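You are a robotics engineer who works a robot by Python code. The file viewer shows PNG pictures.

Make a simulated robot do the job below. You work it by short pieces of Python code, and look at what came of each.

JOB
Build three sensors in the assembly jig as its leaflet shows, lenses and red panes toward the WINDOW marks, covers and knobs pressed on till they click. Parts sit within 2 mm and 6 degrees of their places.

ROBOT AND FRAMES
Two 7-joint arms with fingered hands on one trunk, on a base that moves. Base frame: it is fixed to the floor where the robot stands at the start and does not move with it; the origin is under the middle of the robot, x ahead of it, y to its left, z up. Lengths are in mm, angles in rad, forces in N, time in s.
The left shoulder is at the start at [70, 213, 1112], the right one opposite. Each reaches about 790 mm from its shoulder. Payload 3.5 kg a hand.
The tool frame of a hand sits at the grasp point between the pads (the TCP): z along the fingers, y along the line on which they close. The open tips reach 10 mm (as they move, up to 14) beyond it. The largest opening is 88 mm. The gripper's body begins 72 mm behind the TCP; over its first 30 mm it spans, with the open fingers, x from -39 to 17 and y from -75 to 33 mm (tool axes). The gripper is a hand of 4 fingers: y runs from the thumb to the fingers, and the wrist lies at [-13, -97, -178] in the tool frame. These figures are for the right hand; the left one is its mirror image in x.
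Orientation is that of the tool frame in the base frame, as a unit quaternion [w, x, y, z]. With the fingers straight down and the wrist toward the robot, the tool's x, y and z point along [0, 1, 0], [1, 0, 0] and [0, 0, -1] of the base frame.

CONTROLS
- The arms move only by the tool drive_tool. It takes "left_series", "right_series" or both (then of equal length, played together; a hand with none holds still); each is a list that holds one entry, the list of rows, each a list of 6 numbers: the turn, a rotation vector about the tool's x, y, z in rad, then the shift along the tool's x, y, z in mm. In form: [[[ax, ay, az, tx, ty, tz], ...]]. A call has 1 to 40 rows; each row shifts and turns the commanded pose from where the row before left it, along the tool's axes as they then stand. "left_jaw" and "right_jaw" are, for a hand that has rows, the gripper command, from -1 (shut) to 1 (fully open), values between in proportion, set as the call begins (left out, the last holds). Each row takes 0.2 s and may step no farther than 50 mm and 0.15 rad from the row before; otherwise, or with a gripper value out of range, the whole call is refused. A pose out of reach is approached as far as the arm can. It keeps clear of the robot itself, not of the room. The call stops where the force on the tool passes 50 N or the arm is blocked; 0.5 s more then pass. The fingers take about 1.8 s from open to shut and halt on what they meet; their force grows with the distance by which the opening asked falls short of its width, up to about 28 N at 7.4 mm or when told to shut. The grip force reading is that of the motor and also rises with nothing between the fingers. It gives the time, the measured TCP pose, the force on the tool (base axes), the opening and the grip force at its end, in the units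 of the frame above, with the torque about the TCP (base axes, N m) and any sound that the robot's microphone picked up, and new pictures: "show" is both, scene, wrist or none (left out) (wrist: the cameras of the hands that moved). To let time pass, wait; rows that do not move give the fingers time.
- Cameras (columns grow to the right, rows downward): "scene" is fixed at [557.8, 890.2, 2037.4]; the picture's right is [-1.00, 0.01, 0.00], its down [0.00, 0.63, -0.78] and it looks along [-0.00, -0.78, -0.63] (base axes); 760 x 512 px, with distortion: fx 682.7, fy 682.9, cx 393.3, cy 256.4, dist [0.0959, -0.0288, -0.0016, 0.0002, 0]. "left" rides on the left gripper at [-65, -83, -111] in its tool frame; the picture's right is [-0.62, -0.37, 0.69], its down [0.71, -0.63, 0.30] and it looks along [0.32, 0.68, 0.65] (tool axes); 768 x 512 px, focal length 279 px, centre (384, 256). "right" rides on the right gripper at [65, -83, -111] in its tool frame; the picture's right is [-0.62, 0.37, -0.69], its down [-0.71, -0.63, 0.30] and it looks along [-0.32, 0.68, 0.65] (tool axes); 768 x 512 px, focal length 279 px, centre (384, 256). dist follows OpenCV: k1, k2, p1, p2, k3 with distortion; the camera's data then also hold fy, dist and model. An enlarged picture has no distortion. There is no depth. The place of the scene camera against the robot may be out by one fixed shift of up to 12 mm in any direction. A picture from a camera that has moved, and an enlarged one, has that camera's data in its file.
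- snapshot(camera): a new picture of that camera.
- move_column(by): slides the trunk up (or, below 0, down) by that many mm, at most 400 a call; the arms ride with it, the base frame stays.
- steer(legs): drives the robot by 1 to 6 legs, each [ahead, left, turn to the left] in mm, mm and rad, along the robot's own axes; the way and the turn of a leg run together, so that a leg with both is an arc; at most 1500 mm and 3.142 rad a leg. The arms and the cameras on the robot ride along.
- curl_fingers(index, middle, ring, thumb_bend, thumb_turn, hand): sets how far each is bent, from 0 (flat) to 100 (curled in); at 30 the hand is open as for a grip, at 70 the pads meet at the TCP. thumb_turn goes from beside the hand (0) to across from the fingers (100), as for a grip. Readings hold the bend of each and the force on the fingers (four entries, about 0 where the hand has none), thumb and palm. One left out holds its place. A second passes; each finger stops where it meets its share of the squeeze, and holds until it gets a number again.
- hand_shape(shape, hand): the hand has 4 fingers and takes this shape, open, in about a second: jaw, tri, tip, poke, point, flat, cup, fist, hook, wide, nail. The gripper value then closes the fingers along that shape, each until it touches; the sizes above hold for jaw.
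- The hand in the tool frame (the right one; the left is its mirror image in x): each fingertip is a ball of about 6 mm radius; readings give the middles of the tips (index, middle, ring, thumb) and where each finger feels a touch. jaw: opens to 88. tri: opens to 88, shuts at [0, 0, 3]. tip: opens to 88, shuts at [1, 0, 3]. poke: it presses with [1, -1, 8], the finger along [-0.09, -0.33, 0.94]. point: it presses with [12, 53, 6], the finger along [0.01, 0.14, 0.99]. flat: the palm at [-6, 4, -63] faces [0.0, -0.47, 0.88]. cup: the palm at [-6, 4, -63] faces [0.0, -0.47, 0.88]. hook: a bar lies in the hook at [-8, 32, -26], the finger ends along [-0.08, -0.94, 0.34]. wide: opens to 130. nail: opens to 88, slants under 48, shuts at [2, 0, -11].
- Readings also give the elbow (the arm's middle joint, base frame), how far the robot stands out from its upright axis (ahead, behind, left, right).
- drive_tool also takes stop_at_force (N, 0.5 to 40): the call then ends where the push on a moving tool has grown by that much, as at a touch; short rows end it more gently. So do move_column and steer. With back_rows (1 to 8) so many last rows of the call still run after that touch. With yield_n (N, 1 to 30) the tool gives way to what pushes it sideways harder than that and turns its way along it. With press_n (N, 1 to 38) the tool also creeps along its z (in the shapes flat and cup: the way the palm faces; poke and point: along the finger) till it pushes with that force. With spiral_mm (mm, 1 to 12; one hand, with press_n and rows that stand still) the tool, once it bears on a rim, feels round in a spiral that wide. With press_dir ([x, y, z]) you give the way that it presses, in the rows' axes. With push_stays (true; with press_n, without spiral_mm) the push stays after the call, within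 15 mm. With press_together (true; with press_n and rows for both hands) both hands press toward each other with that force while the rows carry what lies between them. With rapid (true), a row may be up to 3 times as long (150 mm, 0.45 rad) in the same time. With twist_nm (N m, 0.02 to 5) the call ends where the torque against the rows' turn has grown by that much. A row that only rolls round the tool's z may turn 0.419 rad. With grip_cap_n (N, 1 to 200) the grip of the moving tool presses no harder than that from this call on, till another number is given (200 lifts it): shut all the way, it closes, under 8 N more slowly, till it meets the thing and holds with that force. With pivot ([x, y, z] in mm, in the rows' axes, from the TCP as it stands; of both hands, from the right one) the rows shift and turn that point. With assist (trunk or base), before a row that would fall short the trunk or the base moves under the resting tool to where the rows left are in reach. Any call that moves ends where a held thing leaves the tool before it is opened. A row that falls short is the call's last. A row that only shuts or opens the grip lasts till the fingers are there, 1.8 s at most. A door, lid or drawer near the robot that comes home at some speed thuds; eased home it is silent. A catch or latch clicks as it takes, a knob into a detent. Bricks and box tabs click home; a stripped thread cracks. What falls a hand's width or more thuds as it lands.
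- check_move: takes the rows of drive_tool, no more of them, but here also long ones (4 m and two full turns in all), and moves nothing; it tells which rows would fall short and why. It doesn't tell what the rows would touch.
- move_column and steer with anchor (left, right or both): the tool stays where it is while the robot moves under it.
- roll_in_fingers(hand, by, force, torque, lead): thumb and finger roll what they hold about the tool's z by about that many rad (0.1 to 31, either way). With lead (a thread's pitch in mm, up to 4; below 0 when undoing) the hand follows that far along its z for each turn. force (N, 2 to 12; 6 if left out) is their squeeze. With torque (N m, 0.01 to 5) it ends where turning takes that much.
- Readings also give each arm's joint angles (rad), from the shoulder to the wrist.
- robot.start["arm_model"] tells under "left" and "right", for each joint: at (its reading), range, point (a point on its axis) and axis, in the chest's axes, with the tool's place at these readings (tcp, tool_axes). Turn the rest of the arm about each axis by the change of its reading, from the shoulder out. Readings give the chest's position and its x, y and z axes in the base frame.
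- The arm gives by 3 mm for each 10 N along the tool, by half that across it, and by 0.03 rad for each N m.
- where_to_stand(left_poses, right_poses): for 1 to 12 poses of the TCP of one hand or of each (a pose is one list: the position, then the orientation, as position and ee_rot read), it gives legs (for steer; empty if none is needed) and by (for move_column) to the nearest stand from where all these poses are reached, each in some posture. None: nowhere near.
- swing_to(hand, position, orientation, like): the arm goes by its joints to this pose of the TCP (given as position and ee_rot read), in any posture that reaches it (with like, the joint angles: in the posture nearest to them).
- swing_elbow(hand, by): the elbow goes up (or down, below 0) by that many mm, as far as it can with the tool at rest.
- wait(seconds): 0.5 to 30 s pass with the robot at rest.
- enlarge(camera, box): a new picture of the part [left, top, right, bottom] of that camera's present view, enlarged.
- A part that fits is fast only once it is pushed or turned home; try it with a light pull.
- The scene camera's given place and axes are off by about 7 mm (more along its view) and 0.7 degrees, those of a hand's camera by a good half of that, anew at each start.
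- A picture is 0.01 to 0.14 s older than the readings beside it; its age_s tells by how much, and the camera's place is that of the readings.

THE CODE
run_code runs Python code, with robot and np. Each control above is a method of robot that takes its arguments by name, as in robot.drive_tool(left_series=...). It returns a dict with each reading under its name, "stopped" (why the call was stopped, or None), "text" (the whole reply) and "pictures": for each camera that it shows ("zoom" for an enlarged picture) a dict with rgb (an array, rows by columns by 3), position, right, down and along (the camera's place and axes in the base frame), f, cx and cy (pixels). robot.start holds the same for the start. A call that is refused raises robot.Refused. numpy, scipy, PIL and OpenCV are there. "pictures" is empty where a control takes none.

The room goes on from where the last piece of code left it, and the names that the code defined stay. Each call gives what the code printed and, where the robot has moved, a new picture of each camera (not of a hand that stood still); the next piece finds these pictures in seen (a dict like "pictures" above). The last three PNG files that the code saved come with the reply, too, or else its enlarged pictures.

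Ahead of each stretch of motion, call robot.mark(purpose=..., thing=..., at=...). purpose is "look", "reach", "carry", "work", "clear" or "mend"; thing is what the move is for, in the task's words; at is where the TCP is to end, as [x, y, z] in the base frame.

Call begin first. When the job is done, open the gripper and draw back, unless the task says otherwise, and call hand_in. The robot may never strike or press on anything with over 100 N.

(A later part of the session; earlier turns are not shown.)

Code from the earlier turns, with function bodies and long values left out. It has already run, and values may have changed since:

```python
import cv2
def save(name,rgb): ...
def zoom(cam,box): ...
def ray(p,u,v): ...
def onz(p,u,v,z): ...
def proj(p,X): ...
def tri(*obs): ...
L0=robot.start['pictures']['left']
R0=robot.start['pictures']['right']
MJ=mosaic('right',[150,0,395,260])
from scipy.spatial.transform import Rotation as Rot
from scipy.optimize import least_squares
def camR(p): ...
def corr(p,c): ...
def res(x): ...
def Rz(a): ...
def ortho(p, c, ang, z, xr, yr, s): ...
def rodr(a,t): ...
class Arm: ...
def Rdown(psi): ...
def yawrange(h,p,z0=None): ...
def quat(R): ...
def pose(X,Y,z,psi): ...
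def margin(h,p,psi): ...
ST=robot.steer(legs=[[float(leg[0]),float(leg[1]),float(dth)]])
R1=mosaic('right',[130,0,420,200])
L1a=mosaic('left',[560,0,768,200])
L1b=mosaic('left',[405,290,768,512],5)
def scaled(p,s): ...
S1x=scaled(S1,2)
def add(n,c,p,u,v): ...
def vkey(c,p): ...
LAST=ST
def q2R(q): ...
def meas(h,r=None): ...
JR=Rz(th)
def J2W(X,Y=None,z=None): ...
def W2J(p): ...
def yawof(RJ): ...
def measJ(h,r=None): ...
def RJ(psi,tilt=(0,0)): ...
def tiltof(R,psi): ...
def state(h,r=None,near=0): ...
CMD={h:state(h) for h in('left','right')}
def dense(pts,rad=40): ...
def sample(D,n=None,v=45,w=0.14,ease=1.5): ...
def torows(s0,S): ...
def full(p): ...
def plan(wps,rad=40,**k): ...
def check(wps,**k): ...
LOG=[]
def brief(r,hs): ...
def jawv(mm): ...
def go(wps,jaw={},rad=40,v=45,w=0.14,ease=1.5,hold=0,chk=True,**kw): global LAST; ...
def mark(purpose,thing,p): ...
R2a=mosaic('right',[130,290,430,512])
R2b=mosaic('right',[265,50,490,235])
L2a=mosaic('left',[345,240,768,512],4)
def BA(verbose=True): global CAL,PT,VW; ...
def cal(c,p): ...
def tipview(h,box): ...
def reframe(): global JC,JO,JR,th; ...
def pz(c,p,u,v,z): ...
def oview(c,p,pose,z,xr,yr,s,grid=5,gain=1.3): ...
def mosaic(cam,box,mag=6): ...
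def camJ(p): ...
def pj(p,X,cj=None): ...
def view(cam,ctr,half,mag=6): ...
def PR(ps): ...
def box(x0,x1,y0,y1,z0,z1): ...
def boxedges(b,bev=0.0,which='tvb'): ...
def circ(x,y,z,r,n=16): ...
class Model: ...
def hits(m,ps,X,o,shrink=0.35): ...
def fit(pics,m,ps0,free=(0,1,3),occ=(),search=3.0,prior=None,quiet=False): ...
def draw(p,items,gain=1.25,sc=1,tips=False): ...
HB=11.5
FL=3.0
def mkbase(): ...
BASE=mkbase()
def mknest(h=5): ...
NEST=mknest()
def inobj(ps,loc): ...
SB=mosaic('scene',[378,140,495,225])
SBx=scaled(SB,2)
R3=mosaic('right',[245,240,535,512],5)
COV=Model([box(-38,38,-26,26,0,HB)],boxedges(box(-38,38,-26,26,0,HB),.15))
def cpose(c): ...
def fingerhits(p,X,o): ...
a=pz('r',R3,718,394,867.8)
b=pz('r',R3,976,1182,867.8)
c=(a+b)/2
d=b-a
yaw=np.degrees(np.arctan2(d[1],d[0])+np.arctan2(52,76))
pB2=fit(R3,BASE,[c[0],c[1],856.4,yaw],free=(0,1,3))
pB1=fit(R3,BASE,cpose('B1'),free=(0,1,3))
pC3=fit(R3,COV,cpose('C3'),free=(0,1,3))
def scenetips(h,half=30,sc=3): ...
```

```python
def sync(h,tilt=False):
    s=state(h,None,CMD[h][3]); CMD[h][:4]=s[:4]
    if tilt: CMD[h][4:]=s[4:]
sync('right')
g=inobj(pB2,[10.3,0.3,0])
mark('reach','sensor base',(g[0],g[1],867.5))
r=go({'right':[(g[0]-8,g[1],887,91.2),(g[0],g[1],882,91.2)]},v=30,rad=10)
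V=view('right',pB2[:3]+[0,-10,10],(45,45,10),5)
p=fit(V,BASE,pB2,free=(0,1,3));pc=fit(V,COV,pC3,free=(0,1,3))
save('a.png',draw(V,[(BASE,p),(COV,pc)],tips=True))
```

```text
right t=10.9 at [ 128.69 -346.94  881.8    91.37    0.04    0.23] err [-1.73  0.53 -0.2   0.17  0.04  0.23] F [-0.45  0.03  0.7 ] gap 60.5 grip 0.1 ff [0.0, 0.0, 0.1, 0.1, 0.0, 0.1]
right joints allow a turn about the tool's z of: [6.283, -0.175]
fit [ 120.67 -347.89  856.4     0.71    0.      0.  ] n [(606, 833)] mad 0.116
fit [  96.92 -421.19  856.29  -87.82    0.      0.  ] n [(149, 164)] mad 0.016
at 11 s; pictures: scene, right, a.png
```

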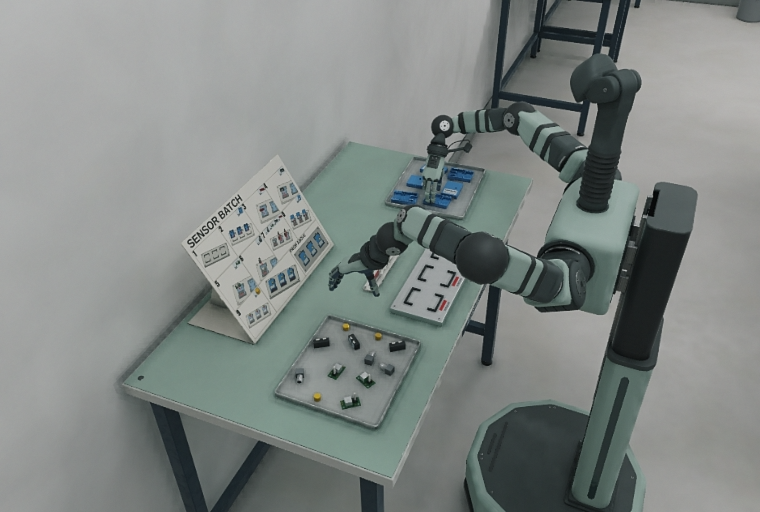

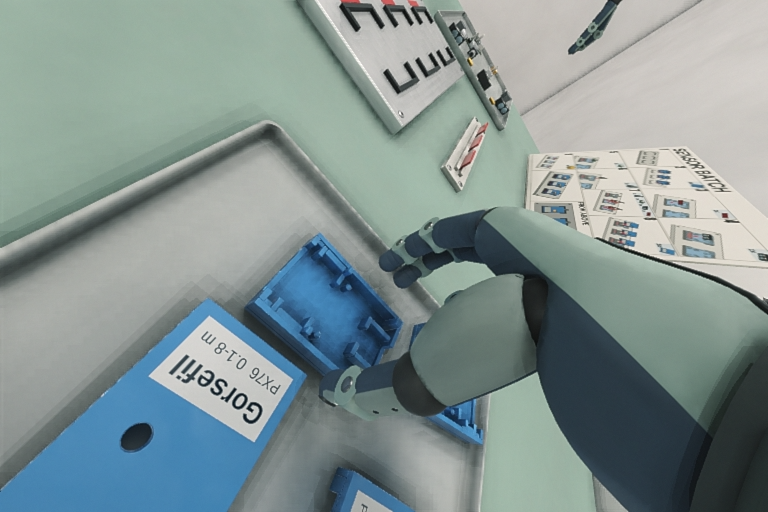

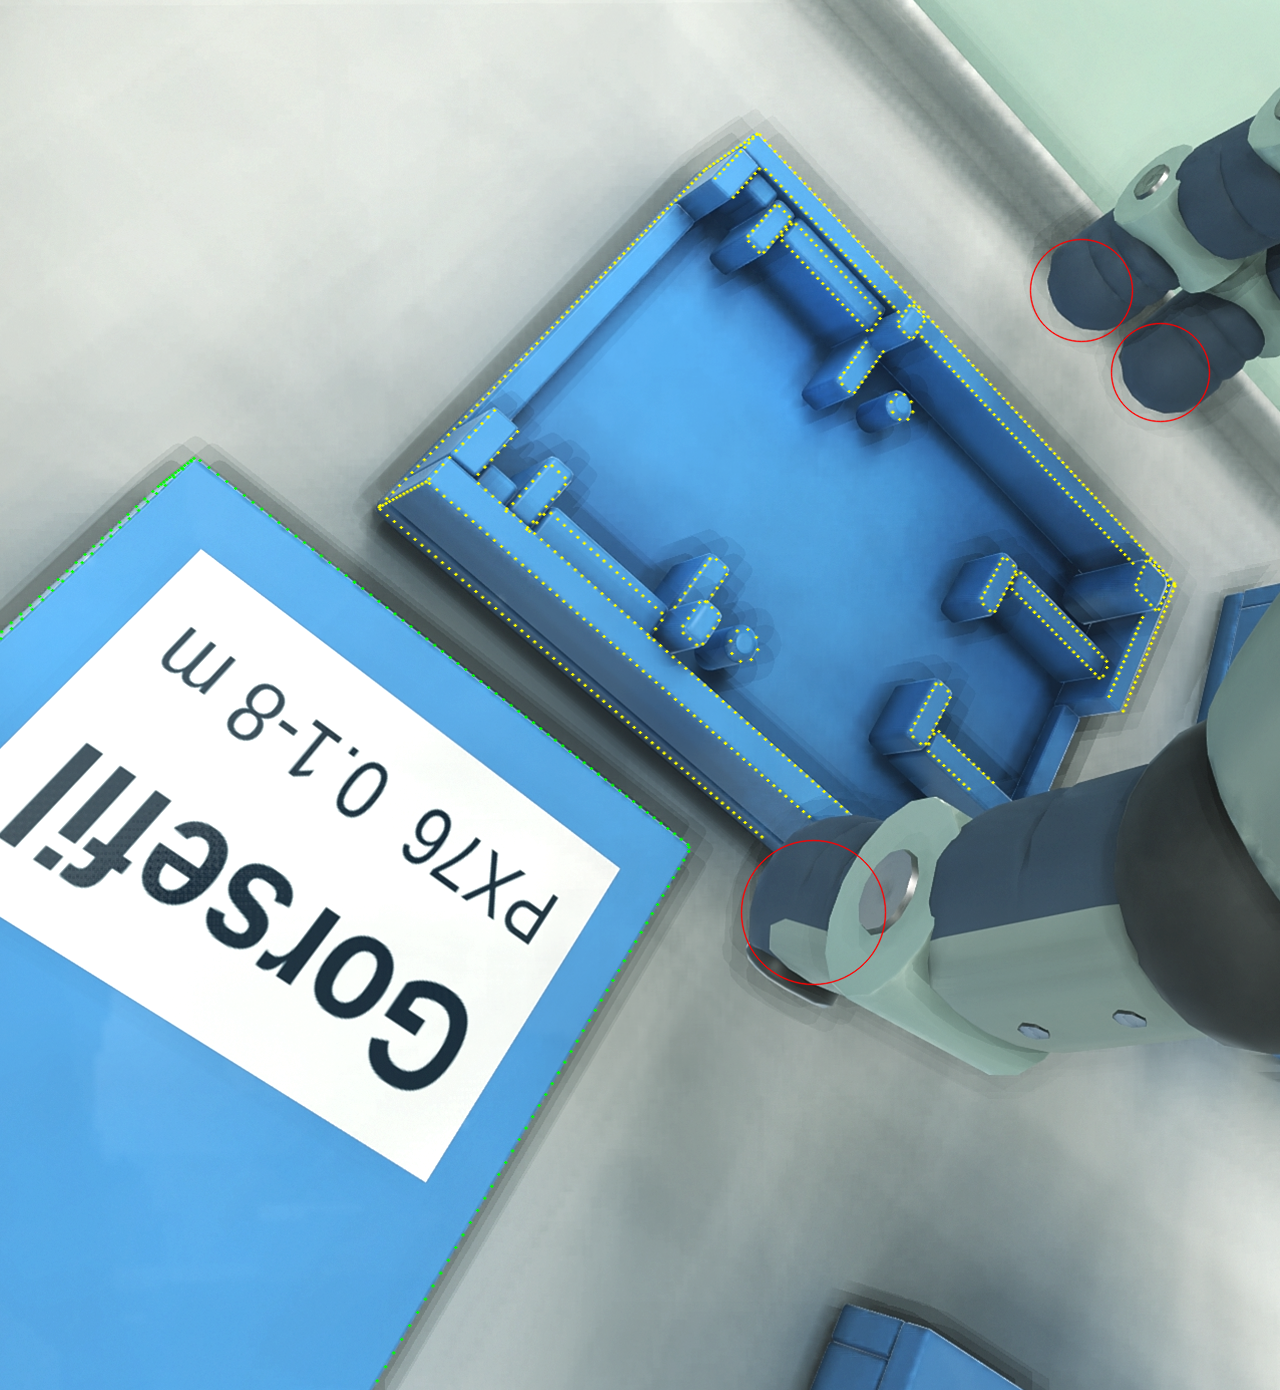

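```python
VB2=V
sn=robot.snapshot(camera='right'); print(sn['text'][:300]); c=sn['pictures']['right']; t,R=meas('right'); print((c['position']-t)@R)
sync('right')
r=go({'right':[(130.9,-347.4,876,91.0),(130.9,-347.4,867.6,91.0)]},v=5,rad=3,ease=0,stop_at_force=3)
```

```text
taken
[  65.54  -83.09 -112.48]
right t=12.0 at [ 131.37 -347.14  869.1    91.04   -0.23    0.04] err [ 0.47  0.26  1.5   0.04 -0.23  0.04] F [-0.54  0.53 -0.8 ] gap 60.5 grip 0.1 ff [0.0, 0.0, 0.0, 0.1, 0.0, 0.0]
right joints allow a turn about the tool's z of: [5.585, -2.269]
at 12 s; pictures: scene, right
```

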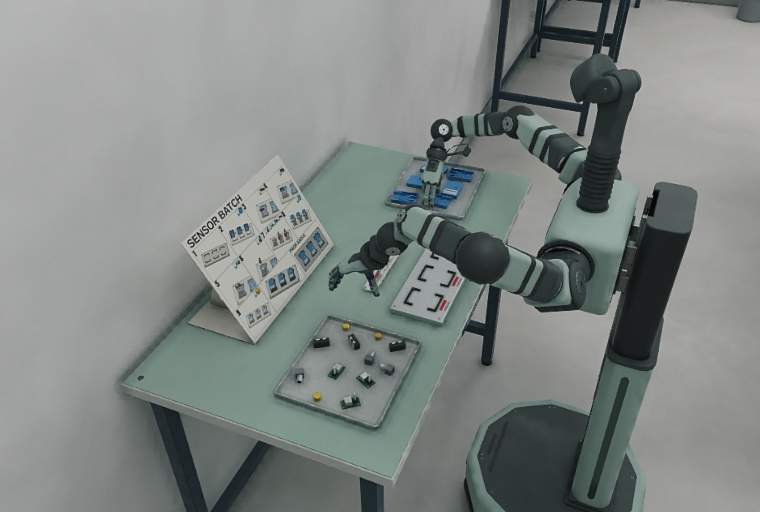

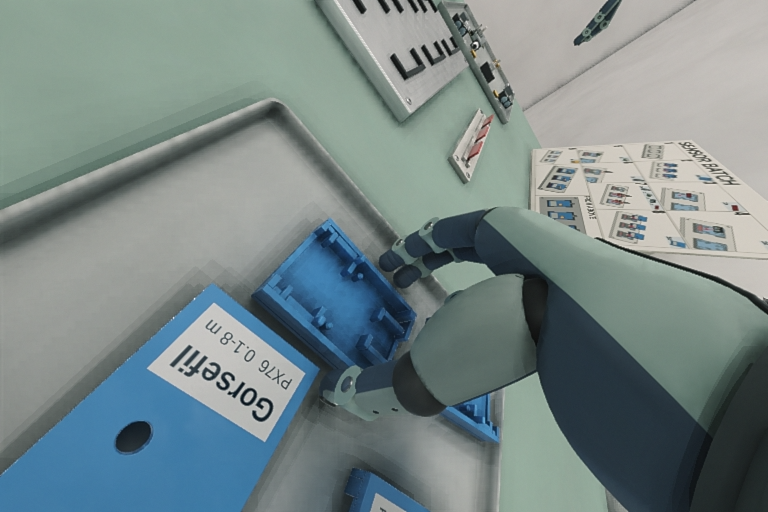

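```python
V=view('right',pB2[:3]+[0,-10,10],(45,45,10),5); VB2b=V
pc=fit(V,COV,pC3,free=(0,1,3)); fit(V,COV,pC3,free=(0,1,2,3))
p=fit(V,BASE,pB2,free=(0,1,3))
def rel(pic,r,h):
    t,R=meas(h,r); return np.r_[(pic['position']-t)@R,np.degrees(Rot.from_matrix(R.T@camR(pic)).as_rotvec())]
for pic,r_,h in[(R0,robot.start,'right'),(R1,ST,'right'),(R2a,LOG[0][1],'right'),(R3,LOG[1][1],'right'),(VB2,LOG[2][1],'right'),(V,LOG[3][1],'right'),(L0,robot.start,'left'),(L1a,ST,'left'),(L2a,LOG[0][1],'left')]:
    print(h,rel(pic,r_,h))
for w,r_ in LOG: print(r_['left_position'],r_['left_ee_rot'],r_['chest position'])
sn=robot.snapshot(camera='left')['pictures']['left'];print(sn['position'],L2a['position'],sn['along']*100,L2a['along']*100)
```

```text
fit [  97.24 -421.41  856.29  -87.92    0.      0.  ] n [(162, 163)] mad 0.089
fit [  97.39 -421.25  855.89  -87.77    0.      0.  ] n [(162, 163)] mad 0.015
fit [ 120.9  -348.21  856.4     0.65    0.      0.  ] n [(620, 836)] mad 0.129
right [  66.    -84.22 -111.46  -45.01   43.92  128.39]
right [  68.16  -84.12 -111.51  -45.07   43.62  128.27]
right [  65.12  -82.05 -112.07  -44.93   43.72  128.48]
right [  65.48  -82.98 -110.66  -45.2    43.78  128.38]
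right [  65.54  -83.09 -112.48  -44.96   43.75  128.46]
right [  64.49  -83.2  -111.28  -44.87   43.7   128.5 ]
left [ -65.19  -83.9  -110.68  -44.97  -43.69 -128.54]
left [ -64.73  -82.39 -111.43  -44.76  -43.45 -128.45]
left [ -66.75  -84.48 -112.13  -45.13  -43.87 -128.36]
[656.6, -273.6, 1010.4] [-0.001, 0.831, 0.557, -0.001] [84.8, -331.7, 1112.5]
[656.7, -273.7, 1010.6] [-0.001, 0.831, 0.557, -0.001] [85.0, -331.9, 1112.5]
[656.7, -273.6, 1010.7] [-0.001, 0.831, 0.557, -0.001] [85.0, -331.9, 1112.5]
[656.8, -273.7, 1010.6] [-0.001, 0.831, 0.557, -0.001] [85.2, -332.0, 1112.5]
[ 553.5 -303.4 1123. ] [ 553.4 -303.3 1122.8] [ 75.58   4.03 -65.37] [ 75.58   4.03 -65.36]
at 12 s; pictures: 248_zoom.png, 249_zoom.png, 250_zoom.png
```

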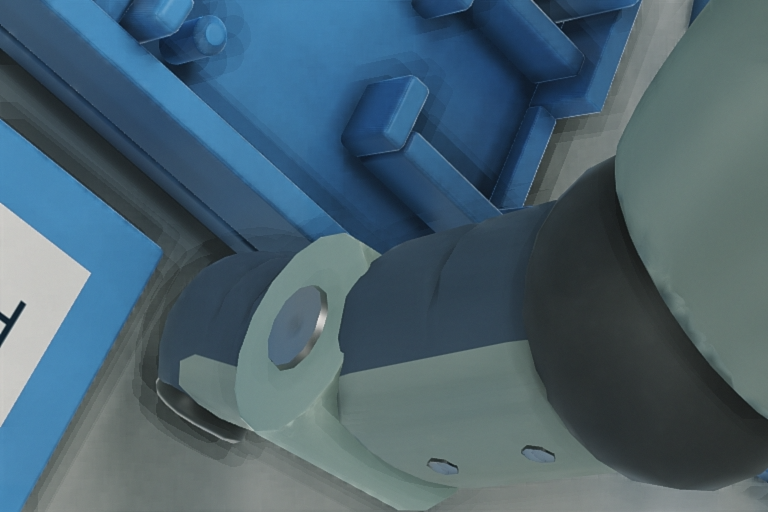

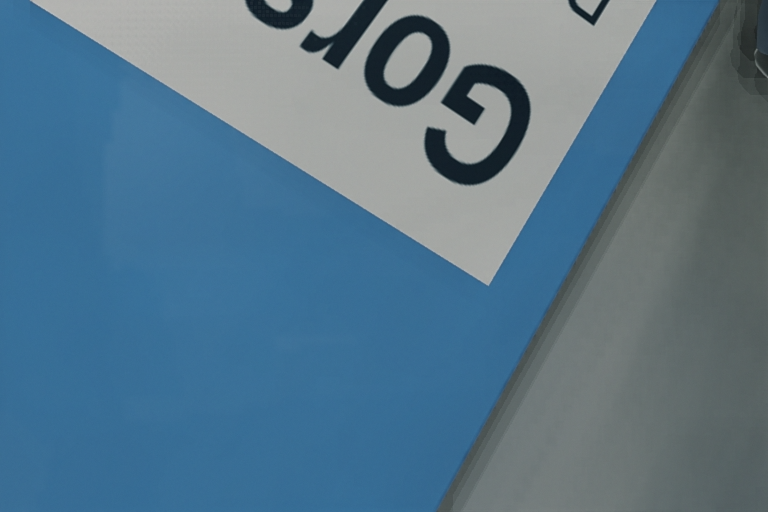

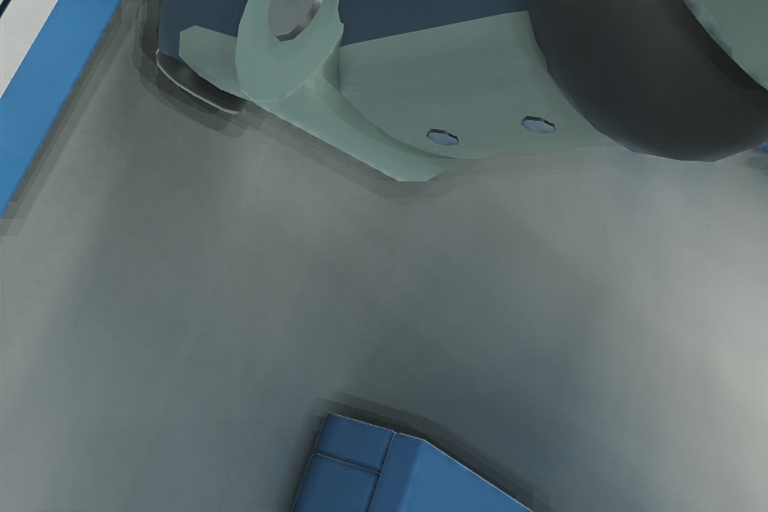

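```python
MNT={'right':(np.array([65.4,-83.3,-111.4]),Rot.from_rotvec(np.radians([-44.98,43.72,128.42])).as_matrix()),'left':(np.array([-65.4,-83.3,-111.4]),Rot.from_rotvec(np.radians([-44.98,-43.72,-128.42])).as_matrix())}
print(MNT['right'][1].T*100)
def toolfrom(pic,h):
    R=camR(pic)@MNT[h][1].T; return np.array(pic['position'])-R@MNT[h][0],R
def st_pic(pic,h,near=0):
    p,R=toolfrom(pic,h); p=W2J(p);R=JR.T@R; y=yawof(R); y+=360*round((near-y)/360); return np.r_[p,y,tiltof(R,y)]
for pic,h in[(R1,'right'),(R2a,'right'),(R3,'right'),(VB2,'right'),(V,'right'),(L1a,'left'),(L2a,'left')]: print(h,st_pic(pic,h))
print(st_pic(R0,'right'),toolfrom(R0,'right')[0],toolfrom(L0,'left')[0],toolfrom(R0,'right')[1]*100,toolfrom(L0,'left')[1]*100)
for w,r_ in LOG: 
    p,R=meas('right',r_); print(w['right'][-1],W2J(p))
```

```text
[[-61.97  36.87 -69.28]
 [-71.48 -62.96  30.44]
 [-32.4   68.39  65.37]]
right [-196.91 -645.06 1052.64   -0.56    0.2     0.23]
right [  75.98 -331.4   977.6    89.95   -0.35    0.01]
right [  63.67 -341.84  883.57   90.73   -0.43    0.06]
right [ 128.51 -346.73  882.86   91.35    0.03    0.27]
right [ 132.14 -347.15  868.79   91.01   -0.17    0.14]
left [ 106.19  -86.8  1105.59   -0.56    0.23    0.2 ]
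left [ 104.86  268.78 1011.43    0.03    0.01    0.04]
[-163.16 -240.12 1053.84   22.37    0.01    0.03] [ 213.89 -643.11 1053.84] [ 509.73  -80.53 1106.99] [[  -0.03  100.     -0.02]
 [ 100.      0.03    0.06]
 [   0.06   -0.02 -100.  ]] [[  -0.18  100.     -0.05]
 [ 100.      0.18    0.2 ]
 [   0.2    -0.05 -100.  ]]
(85, -332, 975, 90) [  75.76 -332.6   977.  ]
(np.float64(63.6326479296044), np.float64(-343.60168322747256), 885, 91) [  63.43 -342.31  884.  ]
(np.float64(130.42786043362088), np.float64(-347.47678041954026), 882, 91.2) [ 128.69 -346.94  881.8 ]
(130.9, -347.4, 867.6, 91.0) [ 131.37 -347.14  869.1 ]
at 12 s; pictures: none, as the robot has not moved
```

```python
TOOL={}
def refresh(h):
    pic=robot.snapshot(camera=h)['pictures'][h]; TOOL[h]=toolfrom(pic,h)
_meas=meas
def meas(h,r=None):
    if r is not None and r is not LAST: return _meas(h,r)
    return TOOL[h]
def brief(r,hs):
    for h in hs:
        refresh(h); s=state(h,None,CMD[h][3]); f=np.array(r[h+'_wrist_force'])@JR
        print(f"{h} t={r['time_s']} at",s,'err',s-CMD[h],'F',f,'gap',r[h+'_finger_gap'],'grip',r[h+'_grip_force'],'ff',r[h+'_finger forces'])
    if r['stopped']: print('STOPPED',r['stopped'])
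    known=('time_s','left_','right_','trunk travel','robot x','stands out','chest','left joints allow','right joints allow')
    ex=[l for l in r['text'].split('\n') if not l.startswith(known)]
    if ex: print(' |'.join(ex))
refresh('left');refresh('right')
def step(h,d,n=1,jaw=None,hold=0,**kw):
    # d: change of X,Y,Z,psi,tx,ty in the jig frame
    global LAST
    d=full(np.array(d,float)); S=[CMD[h]+d*(i+1)/n for i in range(n)]
    a={h+'_series':[torows(CMD[h],S)+[[0.]*6]*hold]}
    if jaw is not None: a[h+'_jaw']=jawv(jaw)
    r=robot.drive_tool(**a,**kw); LAST=r; CMD[h]=S[-1]; LOG.append(({h:[CMD[h].copy()]},r)); brief(r,[h]); return r
r=step('right',[0,0,-1],jaw=0,hold=2,grip_cap_n=12)
print(r['right_fingertips']); print(r['text'])
```

```text
right t=13.1 at [ 132.74 -345.93  868.1    90.93   -0.15    0.1 ] err [ 1.84  1.47  1.5  -0.07 -0.15  0.1 ] F [ 0.33  0.24 -0.8 ] gap 48.3 grip 12.2 ff [2.7, 2.3, 0.1, 0.1, 5.0, 0.0]
[[7.4, 28.2, 2.8], [-7.0, 27.5, 4.7], [-20.4, -5.7, -46.9], [0.6, -32.4, 2.8]]
time_s: 13.1
left_position: [656.7, -273.7, 1010.7]
left_ee_rot: [-0.001, 0.831, 0.557, -0.001]
left_wrist_force: [0.7, -0.9, 0.2]
left_mean force: [0.03, -0.21, -0.39]
left_ft_torque: [-0.03, 0.02, 0.02]
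left_finger_gap: 87.9
left_grip_force: 0.1
left_shape: jaw
left_bend: [30.0, 30.0, 30.0, 30.0, 97.0]
left_finger forces: [0.1, 0.0, 0.1, 0.1, 0.1, 0.0]
left_fingertips: [[-4.9, 49.2, 1.8], [8.6, 49.9, 2.8], [22.8, 50.0, 0.2], [0.3, -50.5, 1.3]]
left_joint angles: [2.709, 0.791, 0.531, 2.028, 0.831, -0.033, -0.494]
left_elbow: [411.8, -23.1, 1301.8]
right_position: [446.8, -854.2, 868.1]
right_ee_rot: [0.0, 0.185, 0.983, 0.002]
right_wrist_force: [0.4, 0.1, -0.8]
right_mean force: [-0.2, 0.03, -0.31]
right_ft_torque: [0.0, -0.01, 0.0]
right_finger_gap: 48.3
right_grip_force: 12.2
right_shape: tri
right_bend: [50.0, 50.0, 96.0, 46.0, 100.0]
right_finger forces: [2.7, 2.3, 0.1, 0.1, 5.0, 0.0]
right_fingertips: [[7.4, 28.2, 2.8], [-7.0, 27.5, 4.7], [-20.4, -5.7, -46.9], [0.6, -32.4, 2.8]]
right_touch: [[7.2, 24.2, 3.0], [-6.7, 24.1, 3.8], -, [-0.2, -28.4, 3.0]]
right_joint angles: [1.84, 0.607, 0.045, 0.799, -1.051, -1.182, -1.19]
right_elbow: [219.8, -803.7, 1149.3]
right joints allow a turn about the tool's z of: [5.585, -2.269]
trunk travel left (down, up): [-675.0, 165.0]
robot x, y, heading: [81.7, -327.1, -0.403]
stands out: [603.0, 265.0, 490.0, 536.0]
chest position: [85.1, -332.0, 1112.5]
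chest axes: [[0.921, -0.3895, -0.0033], [0.3895, 0.921, 0.0003], [0.0029, -0.0016, 1.0]]
at 13 s; pictures: scene, right
```

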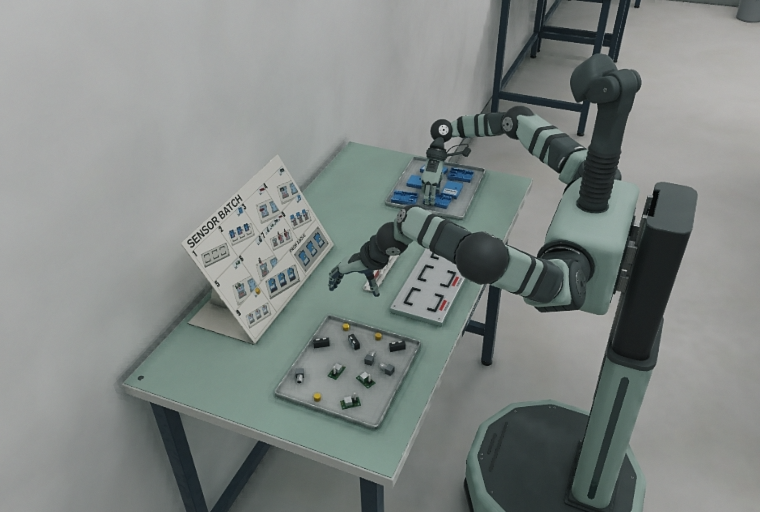

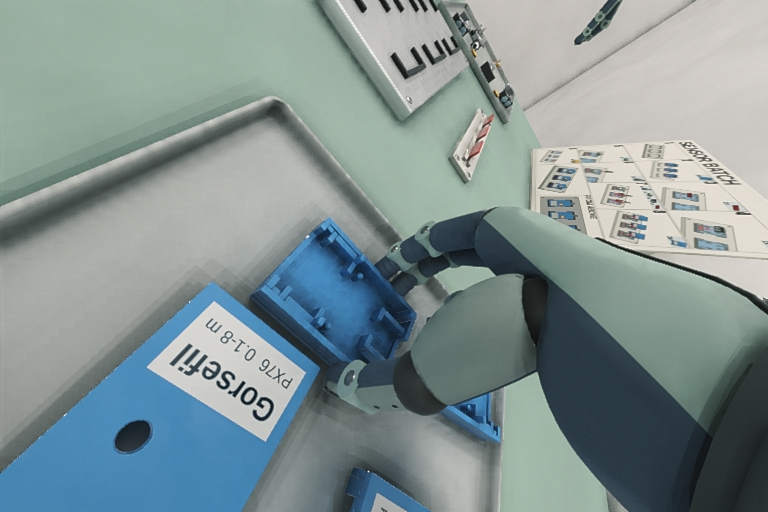

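```python
V=view('right',pB2[:3]+[0,-10,10],(45,45,10),5); VB2c=V
fit(V,COV,pC3,free=(0,1,2,3))
BP=dict(L=38,W=26,H=11.5,wt=3,ph=3.5,rd=2.2,px0=29.6,px1=34.4,py0=17.8,py1=22.6,qx0=-13.6,qx1=-10.8,qy0=18.8,qy1=22.6,gx=17.8,gy=9.3,rt=2.7,gin=5.2,sx=-31,sy=16.4,ly=19.7,lx=-13.3,lin=12.2,pinx=-5,piny=16.5,pind=3,notch=6.7,win=17)
def mkbase(P,b=.15):
    g=type('o',(),P);L,W,H,t=g.L,g.W,g.H,g.wt;S=[box(-L,L,-W,W,0,FL)];E=[]
    for s in(1,-1):
        S+=[box(-L,L,s*(W-t),s*W,0,H),box(L-t,L,s*g.notch,s*W,0,H),box(-L,-L+t,s*g.win,s*W,0,H)]
        E+=[((-L,s*(W-b),H-b),(L,s*(W-b),H-b)),((-L+t,s*(W-t+b),H-b),(L-t,s*(W-t+b),H-b)),((-L,s*(W-b),b),(L,s*(W-b),b))]
        E+=[((L-b,s*g.notch,H-b),(L-b,s*W,H-b)),((L-t+b,s*g.notch,H-b),(L-t+b,s*(W-t),H-b)),((-L+b,s*g.win,H-b),(-L+b,s*W,H-b)),((-L+t-b,s*g.win,H-b),(-L+t-b,s*(W-t),H-b))]
        E+=[((L-t,s*(g.notch+b),H-b),(L,s*(g.notch+b),H-b)),((-L,s*(g.win+b),H-b),(-L+t,s*(g.win+b),H-b))]
        E+=[((x*(L-b),s*(W-b),0),(x*(L-b),s*(W-b),H)) for x in(1,-1)]+[((s*(L-b),-W,b),(s*(L-b),W,b))]
        r=H-g.rd;rt=g.rt
        I=[box(g.px0,g.px1,s*g.py0,s*g.py1,FL,H+g.ph),box(g.qx0,g.qx1,s*g.qy0,s*g.qy1,FL,H+g.ph),box(g.gx-rt,g.gx,s*g.gin,s*(g.gy+rt),FL,r),box(g.gx,L-t,s*g.gy,s*(g.gy+rt),FL,r),box(g.sx,g.sx+rt,s*g.sy,s*(W-t),FL,r),box(g.sx+rt,g.lx,s*g.ly,s*(W-t),FL,r),box(g.lx,g.lx+rt,s*g.lin,s*20,FL,r)]
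        S+=I+[box(g.pinx-1.5,g.pinx+1.5,s*(g.piny-1.5),s*(g.piny+1.5),FL,H-g.pind-.3)]
        for i in I: E+=boxedges(i,b+.1,'t')
        E+=circ(g.pinx,s*g.piny,H-g.pind,1.6,8)
    return S,E
def refine(mk,P,keys,data,iters=3,pri=0.5):
    # data: list of [pics, pose, free]
    P=dict(P)
    for it in range(iters):
        S,E=mk(P); ns=[max(1,int(np.linalg.norm(np.subtract(a,b))/.8)) for a,b in E]; m=Model(S,E)
        def pts(Q):
            _,E=mk(Q); return np.concatenate([np.array(a)+np.outer((np.arange(n)+.5)/n,np.subtract(b,a)) for (a,b),n in zip(E,ns)])
        B0=pts(P); dB=np.array([(pts({**P,k:P[k]+.01})-B0)/.01 for k in keys]); M=[]
        for di,d in enumerate(data):
            d[1]=fit(d[0],m,d[1],free=d[2],search=0,quiet=True); ps=d[1]
            for p in d[0]:
                cj=camJ(p);R=PR(ps);X=m.P@R.T+ps[:3];ok=~hits(m,ps,X,cj[0])&~fingerhits(p,X,cj[0]);uv=pj(p,X,cj);H,W=p['rgb'].shape[:2];ok&=(uv[:,0]>4)&(uv[:,0]<W-5)&(uv[:,1]>4)&(uv[:,1]<H-5)
                i=np.where(ok)[0]
                if not len(i): continue
                t=pj(p,X+m.T@R.T*.1,cj)-uv;t/=np.linalg.norm(t,axis=1)[:,None];n=np.c_[-t[:,1],t[:,0]][i];k=p['f']/np.linalg.norm(ps[:3]-cj[0]);rg=max((.8,.55,.45,.4,.4,.4)[it]*k,2.5);s=np.arange(-rg,rg,.25)
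                q=(uv[i][:,None]+n[:,None]*s[None,:,None]).astype(np.float32);gx=cv2.remap(p['g'][0],q[...,0],q[...,1],1);gy=cv2.remap(p['g'][1],q[...,0],q[...,1],1);g=np.linalg.norm(gx*n[:,None,0:1]+gy*n[:,None,1:2],axis=-1)
                j=g.argmax(1);pk=g.max(1);gd=(j>0)&(j<len(s)-1)&(pk>.06);M.append((di,p,cj,i[gd],uv[i][gd]+n[gd]*s[j[gd],None],n[gd],(np.minimum(pk[gd],.6)/.6)**.7,k))
        off=np.cumsum([len(keys)]+[len(d[2]) for d in data])
        def res(x):
            B=B0+np.tensordot(x[:len(keys)],dB,1);r=[x[:len(keys)]*.05/pri]
            for di,p,cj,i,tg,n,w,k in M:
                q=data[di][1].copy();q[list(data[di][2])]+=x[off[di]:off[di+1]];r.append(((pj(p,B[i]@PR(q).T+q[:3],cj)-tg)*n).sum(1)*w/k)
            return np.concatenate(r)
        s_=least_squares(res,np.zeros(off[-1]),loss='cauchy',f_scale=.12)
        for k,v in zip(keys,s_.x): P[k]=round(float(P[k]+v),2)
        for di,d in enumerate(data): d[1][list(d[2])]+=s_.x[off[di]:off[di+1]]
    print(P,'mad',np.median(np.abs(s_.fun)));[print(d[1]) for d in data]
    return P
F4=(0,1,2,3)
data=[[[R2a],full([91.65,-344.61,856.68,1.01]),F4],[[R3],pB2.copy(),F4],[[VB2],full([120.67,-347.89,856.4,.7]),F4],[[VB2b],full([120.9,-348.2,856.4,.7]),F4],[[L1a],fit(L1a,BASE,cpose('B1'),free=F4),F4],[[R3],pB1.copy(),F4],[[R2a],pB1.copy(),F4]]
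BP=refine(mkbase,BP,[k for k in BP if k!='W'],data,4)
BASE=Model(*mkbase(BP))
p=fit(V,BASE,data[3][1],free=range(6))
save('a.png',draw(V,[(BASE,p)],tips=True)[100:1000,300:1300])
```

```text
fit [  97.56 -419.91  856.13  -87.86    0.      0.  ] n [(169, 169)] mad 0.011
fit [ 219.84 -323.81  856.27 -169.82    0.      0.  ] n [(779, 1019)] mad 0.131
{'L': 37.95, 'W': 26, 'H': 12.49, 'wt': 3.15, 'ph': 3.63, 'rd': 1.98, 'px0': 29.41, 'px1': 34.66, 'py0': 17.42, 'py1': 22.63, 'qx0': -13.5, 'qx1': -10.22, 'qy0': 18.47, 'qy1': 22.61, 'gx': 18.26, 'gy': 9.22, 'rt': 3.23, 'gin': 4.84, 'sx': -30.92, 'sy': 16.37, 'ly': 19.77, 'lx': -13.41, 'lin': 11.85, 'pinx': -4.82, 'piny': 16.66, 'pind': 3.21, 'notch': 6.51, 'win': 16.85} mad 0.06863677955569131
[  91.58 -344.48  855.5     1.03    0.      0.  ]
[ 121.2  -347.5   854.68    0.91    0.      0.  ]
[ 120.44 -347.79  855.15    0.79    0.      0.  ]
[ 120.87 -347.8   854.78    0.86    0.      0.  ]
[ 219.28 -323.32  856.25 -169.83    0.      0.  ]
[ 218.07 -324.    855.39 -169.8     0.      0.  ]
[ 218.46 -324.03  856.36 -169.83    0.      0.  ]
fit [ 121.05 -347.32  854.97    1.02   -0.03   -0.13] n [(723, 789)] mad 0.066
at 13 s; pictures: a.png
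```

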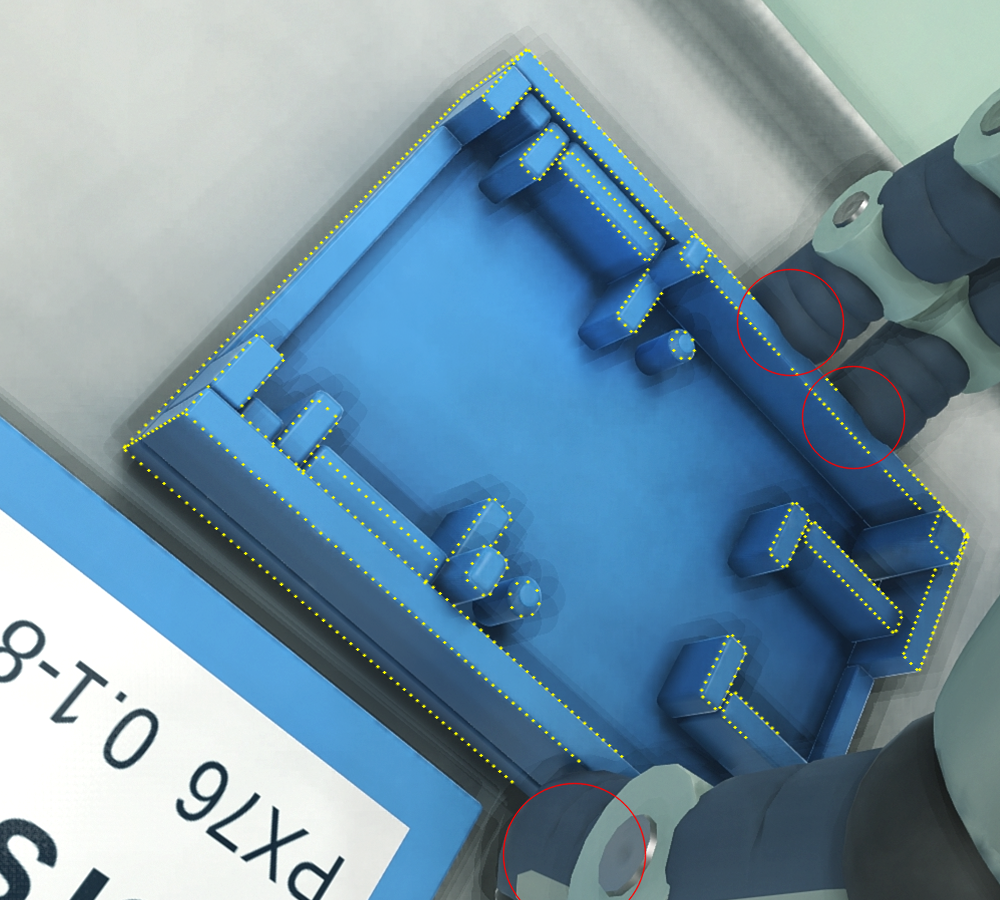

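```python
def refresh(h):
    pic=robot.snapshot(camera=h)['pictures'][h]; TOOL[h]=toolfrom(pic,h)
def inhand(V,ps):
    t,R=V['tool']; return R.T@(ps[:3]-t),R.T@PR(ps)
def held(V_or_tool,G):
    t,R=V_or_tool['tool'] if isinstance(V_or_tool,dict) else V_or_tool
    e=Rot.from_matrix(R@G[1]).as_euler('ZYX',degrees=True); return np.r_[t+R@G[0],e[0],e[2],e[1]]
def toolfor(G,ps,near):
    R=PR(full(np.array(ps,float)))@G[1].T; y=yawof(R); y+=360*round((near-y)/360); return np.r_[np.array(ps[:3])-R@G[0],y,tiltof(R,y)]
G=inhand(V,p); print(G[0])
ZP=866.7
h=toolfor(G,[0,100,ZP+9,0],90); print(h)
sync('right'); c=CMD['right'].copy()
mark('carry','sensor base',toolfor(G,[0,100,ZP,0],90))
r=go({'right':[(c[0],c[1],925,c[3]),(h[0],h[1],925,h[3]),(h[0],h[1],h[2],h[3])]},rad=35)
V=view('right',[0,100,ZP+10],(48,36,12),6)
po=fit(V,BASE,held(V,G),free=range(6),search=1.5); print(inhand(V,po)[0])
pn=fit(V,NEST,[0,100,ZP,0],free=F4,occ=[(BASE,po)])
save('a.png',draw(V,[(BASE,po),(NEST,pn)]))
```

```text
[11.68 -1.23 13.15]
[ 11.74 101.18 888.81  89.91  -0.18   0.23]
right t=17.1 at [ 10.49  99.85 889.27  89.85   0.04   0.15] err [-1.25 -1.33  0.46 -0.06  0.04  0.15] F [-0.75  0.23 -1.2 ] gap 46.0 grip 12.1 ff [5.8, 5.2, 0.0, 0.1, 10.9, 0.1]
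fit [ -0.93  98.72 876.33   0.22  -0.35  -1.46] n [(737, 791)] mad 0.043
[11.38 -1.15 12.96]
fit [ -1.68 101.21 865.9   -0.06   0.     0.  ] n [(270, 300)] mad 0.092
at 17 s; pictures: scene, right, a.png
```

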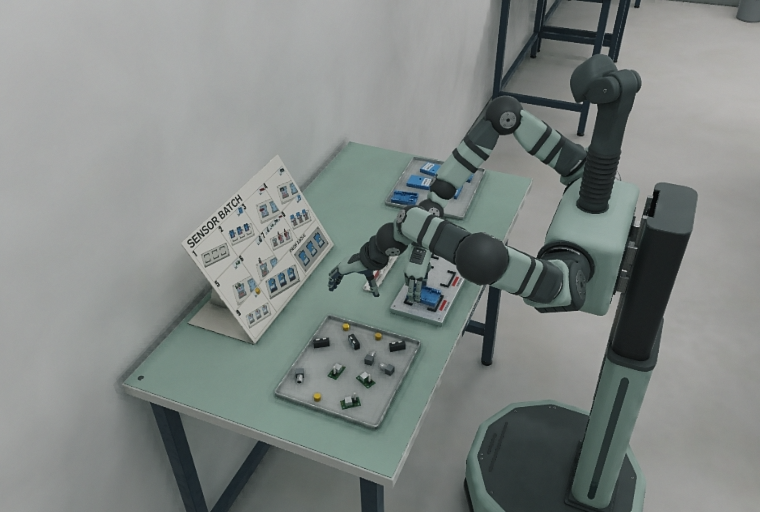

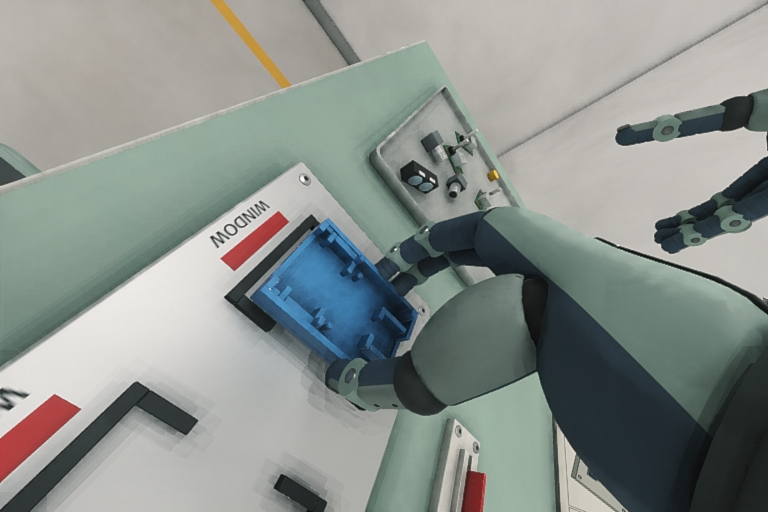

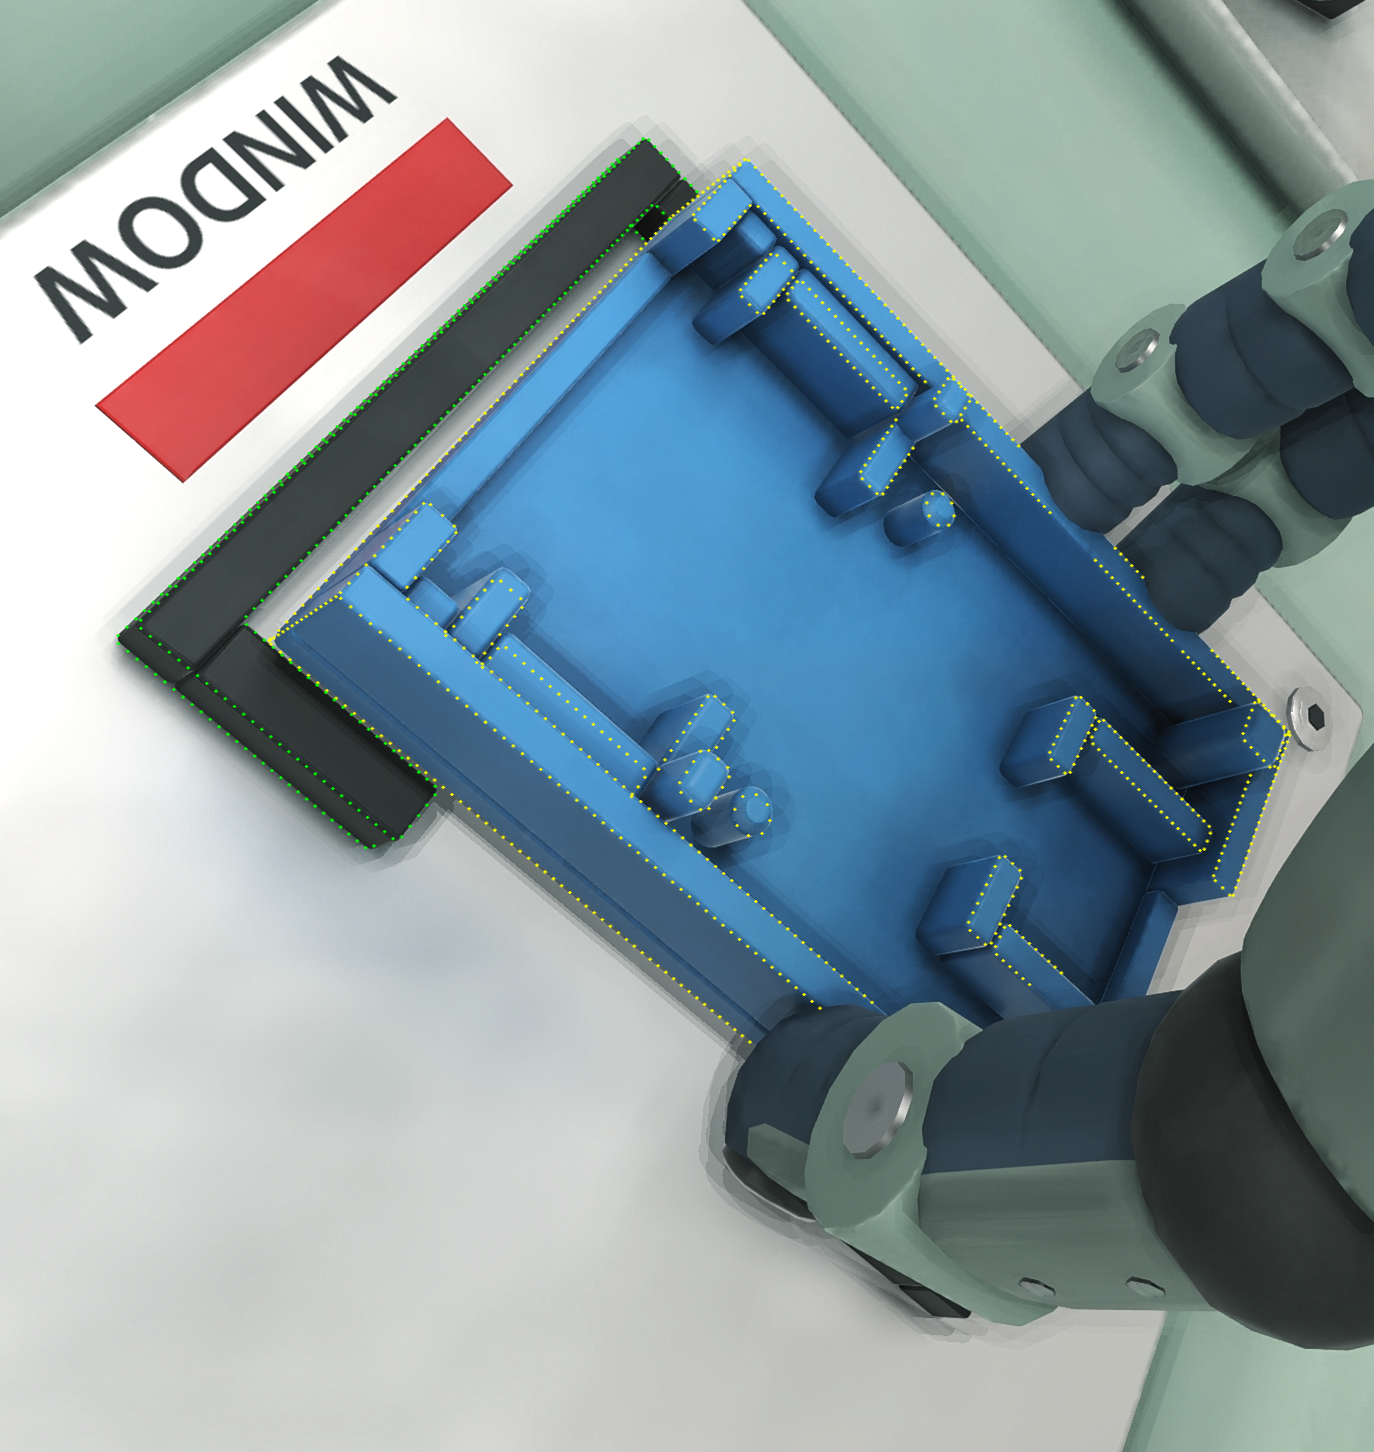

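```python
VJ=mosaic('right',[0,155,440,512],4)
def mkjig(P):
    g=type('o',(),P);S=[];E=[];b=.1;h=g.h
    for Y in(100,0,-100):
        for s in(1,-1):
            S+=[box(s*g.ix,s*g.ox,Y-g.oy,Y+g.oy,0,h),box(s*g.ax,s*g.ox,Y+g.iy,Y+g.oy,0,h),box(s*g.ax,s*g.ox,Y-g.iy,Y-g.oy,0,h)]
            pl=[(g.ax+b,g.iy+b),(g.ax+b,g.oy-b),(g.ox-b,g.oy-b),(g.ox-b,-g.oy+b),(g.ax+b,-g.oy+b),(g.ax+b,-g.iy-b),(g.ix+b,-g.iy-b),(g.ix+b,g.iy+b)]
            for i in range(8):
                a,c=pl[i],pl[(i+1)%8]
                for z in(b,h-b): E.append(((s*a[0],Y+a[1],z),(s*c[0],Y+c[1],z)))
        E+=boxedges(box(g.m0,g.m1,Y-g.mw,Y+g.mw,0,g.mz),0,'t')
    return S,E
JP=dict(h=4.5,ix=38.5,ox=43.5,iy=26.5,oy=31.5,ax=20,m0=-56,m1=-48,mw=20,mz=0.2)
F6=tuple(range(6))
JIG=Model(*mkjig(JP))
data=[[[p_],fit(p_,JIG,[0,0,ZP,0],free=F4,search=2.5),F6] for p_ in(R2b,L1b,MJ,S1x,VJ)]
JP=refine(mkjig,JP,[k for k in JP if k!='mz'],data,4)
JIG=Model(*mkjig(JP))
pj_=fit([VJ,V],JIG,data[-1][1],free=F6,occ=[(BASE,po)],search=0)
print(inobj(pj_,[0,100,0]))
pj4=fit([VJ,V],JIG,data[-1][1][:4],free=F4,occ=[(BASE,po)],search=0)
print(inobj(pj4,[0,100,0]))
save('a.png',draw(VJ,[(BASE,po),(JIG,pj_)]))
```

```text
fit [ -0.15   0.58 866.46   0.01   0.     0.  ] n [(2499, 2659)] mad 0.069
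fit [  0.04   0.03 866.52   0.02   0.     0.  ] n [(1396, 1414)] mad 0.138
fit [ -0.22  -0.29 867.63   0.     0.     0.  ] n [(2637, 2687)] mad 0.066
fit [ -0.3    0.79 867.65  -0.01   0.     0.  ] n [(2621, 2684)] mad 0.056
fit [ -1.83   1.34 865.82  -0.12   0.     0.  ] n [(864, 1093)] mad 0.072
{'h': 4.69, 'ix': 38.42, 'ox': 43.48, 'iy': 26.54, 'oy': 31.46, 'ax': 19.97, 'm0': -55.97, 'm1': -48.02, 'mw': 19.98, 'mz': 0.2} mad 0.06625852745177886
[ -0.16   0.4  866.45   0.     0.03  -0.13]
[  0.08  -0.07 866.51  -0.    -0.21  -0.54]
[ -0.    -0.14 867.29   0.04   0.06  -0.09]
[ -0.34   1.01 867.72  -0.     0.02  -0.1 ]
[ -1.83   1.33 865.59  -0.12   0.24  -0.37]
fit [ -1.81   1.33 865.41  -0.1    0.42  -0.57] n [(729, 800), (413, 416)] mad 0.054
[ -1.64 101.33 866.15]
fit [ -1.86   1.32 865.64  -0.12   0.     0.  ] n [(735, 800), (389, 416)] mad 0.055
[ -1.64 101.32 865.64]
at 17 s; pictures: a.png
```

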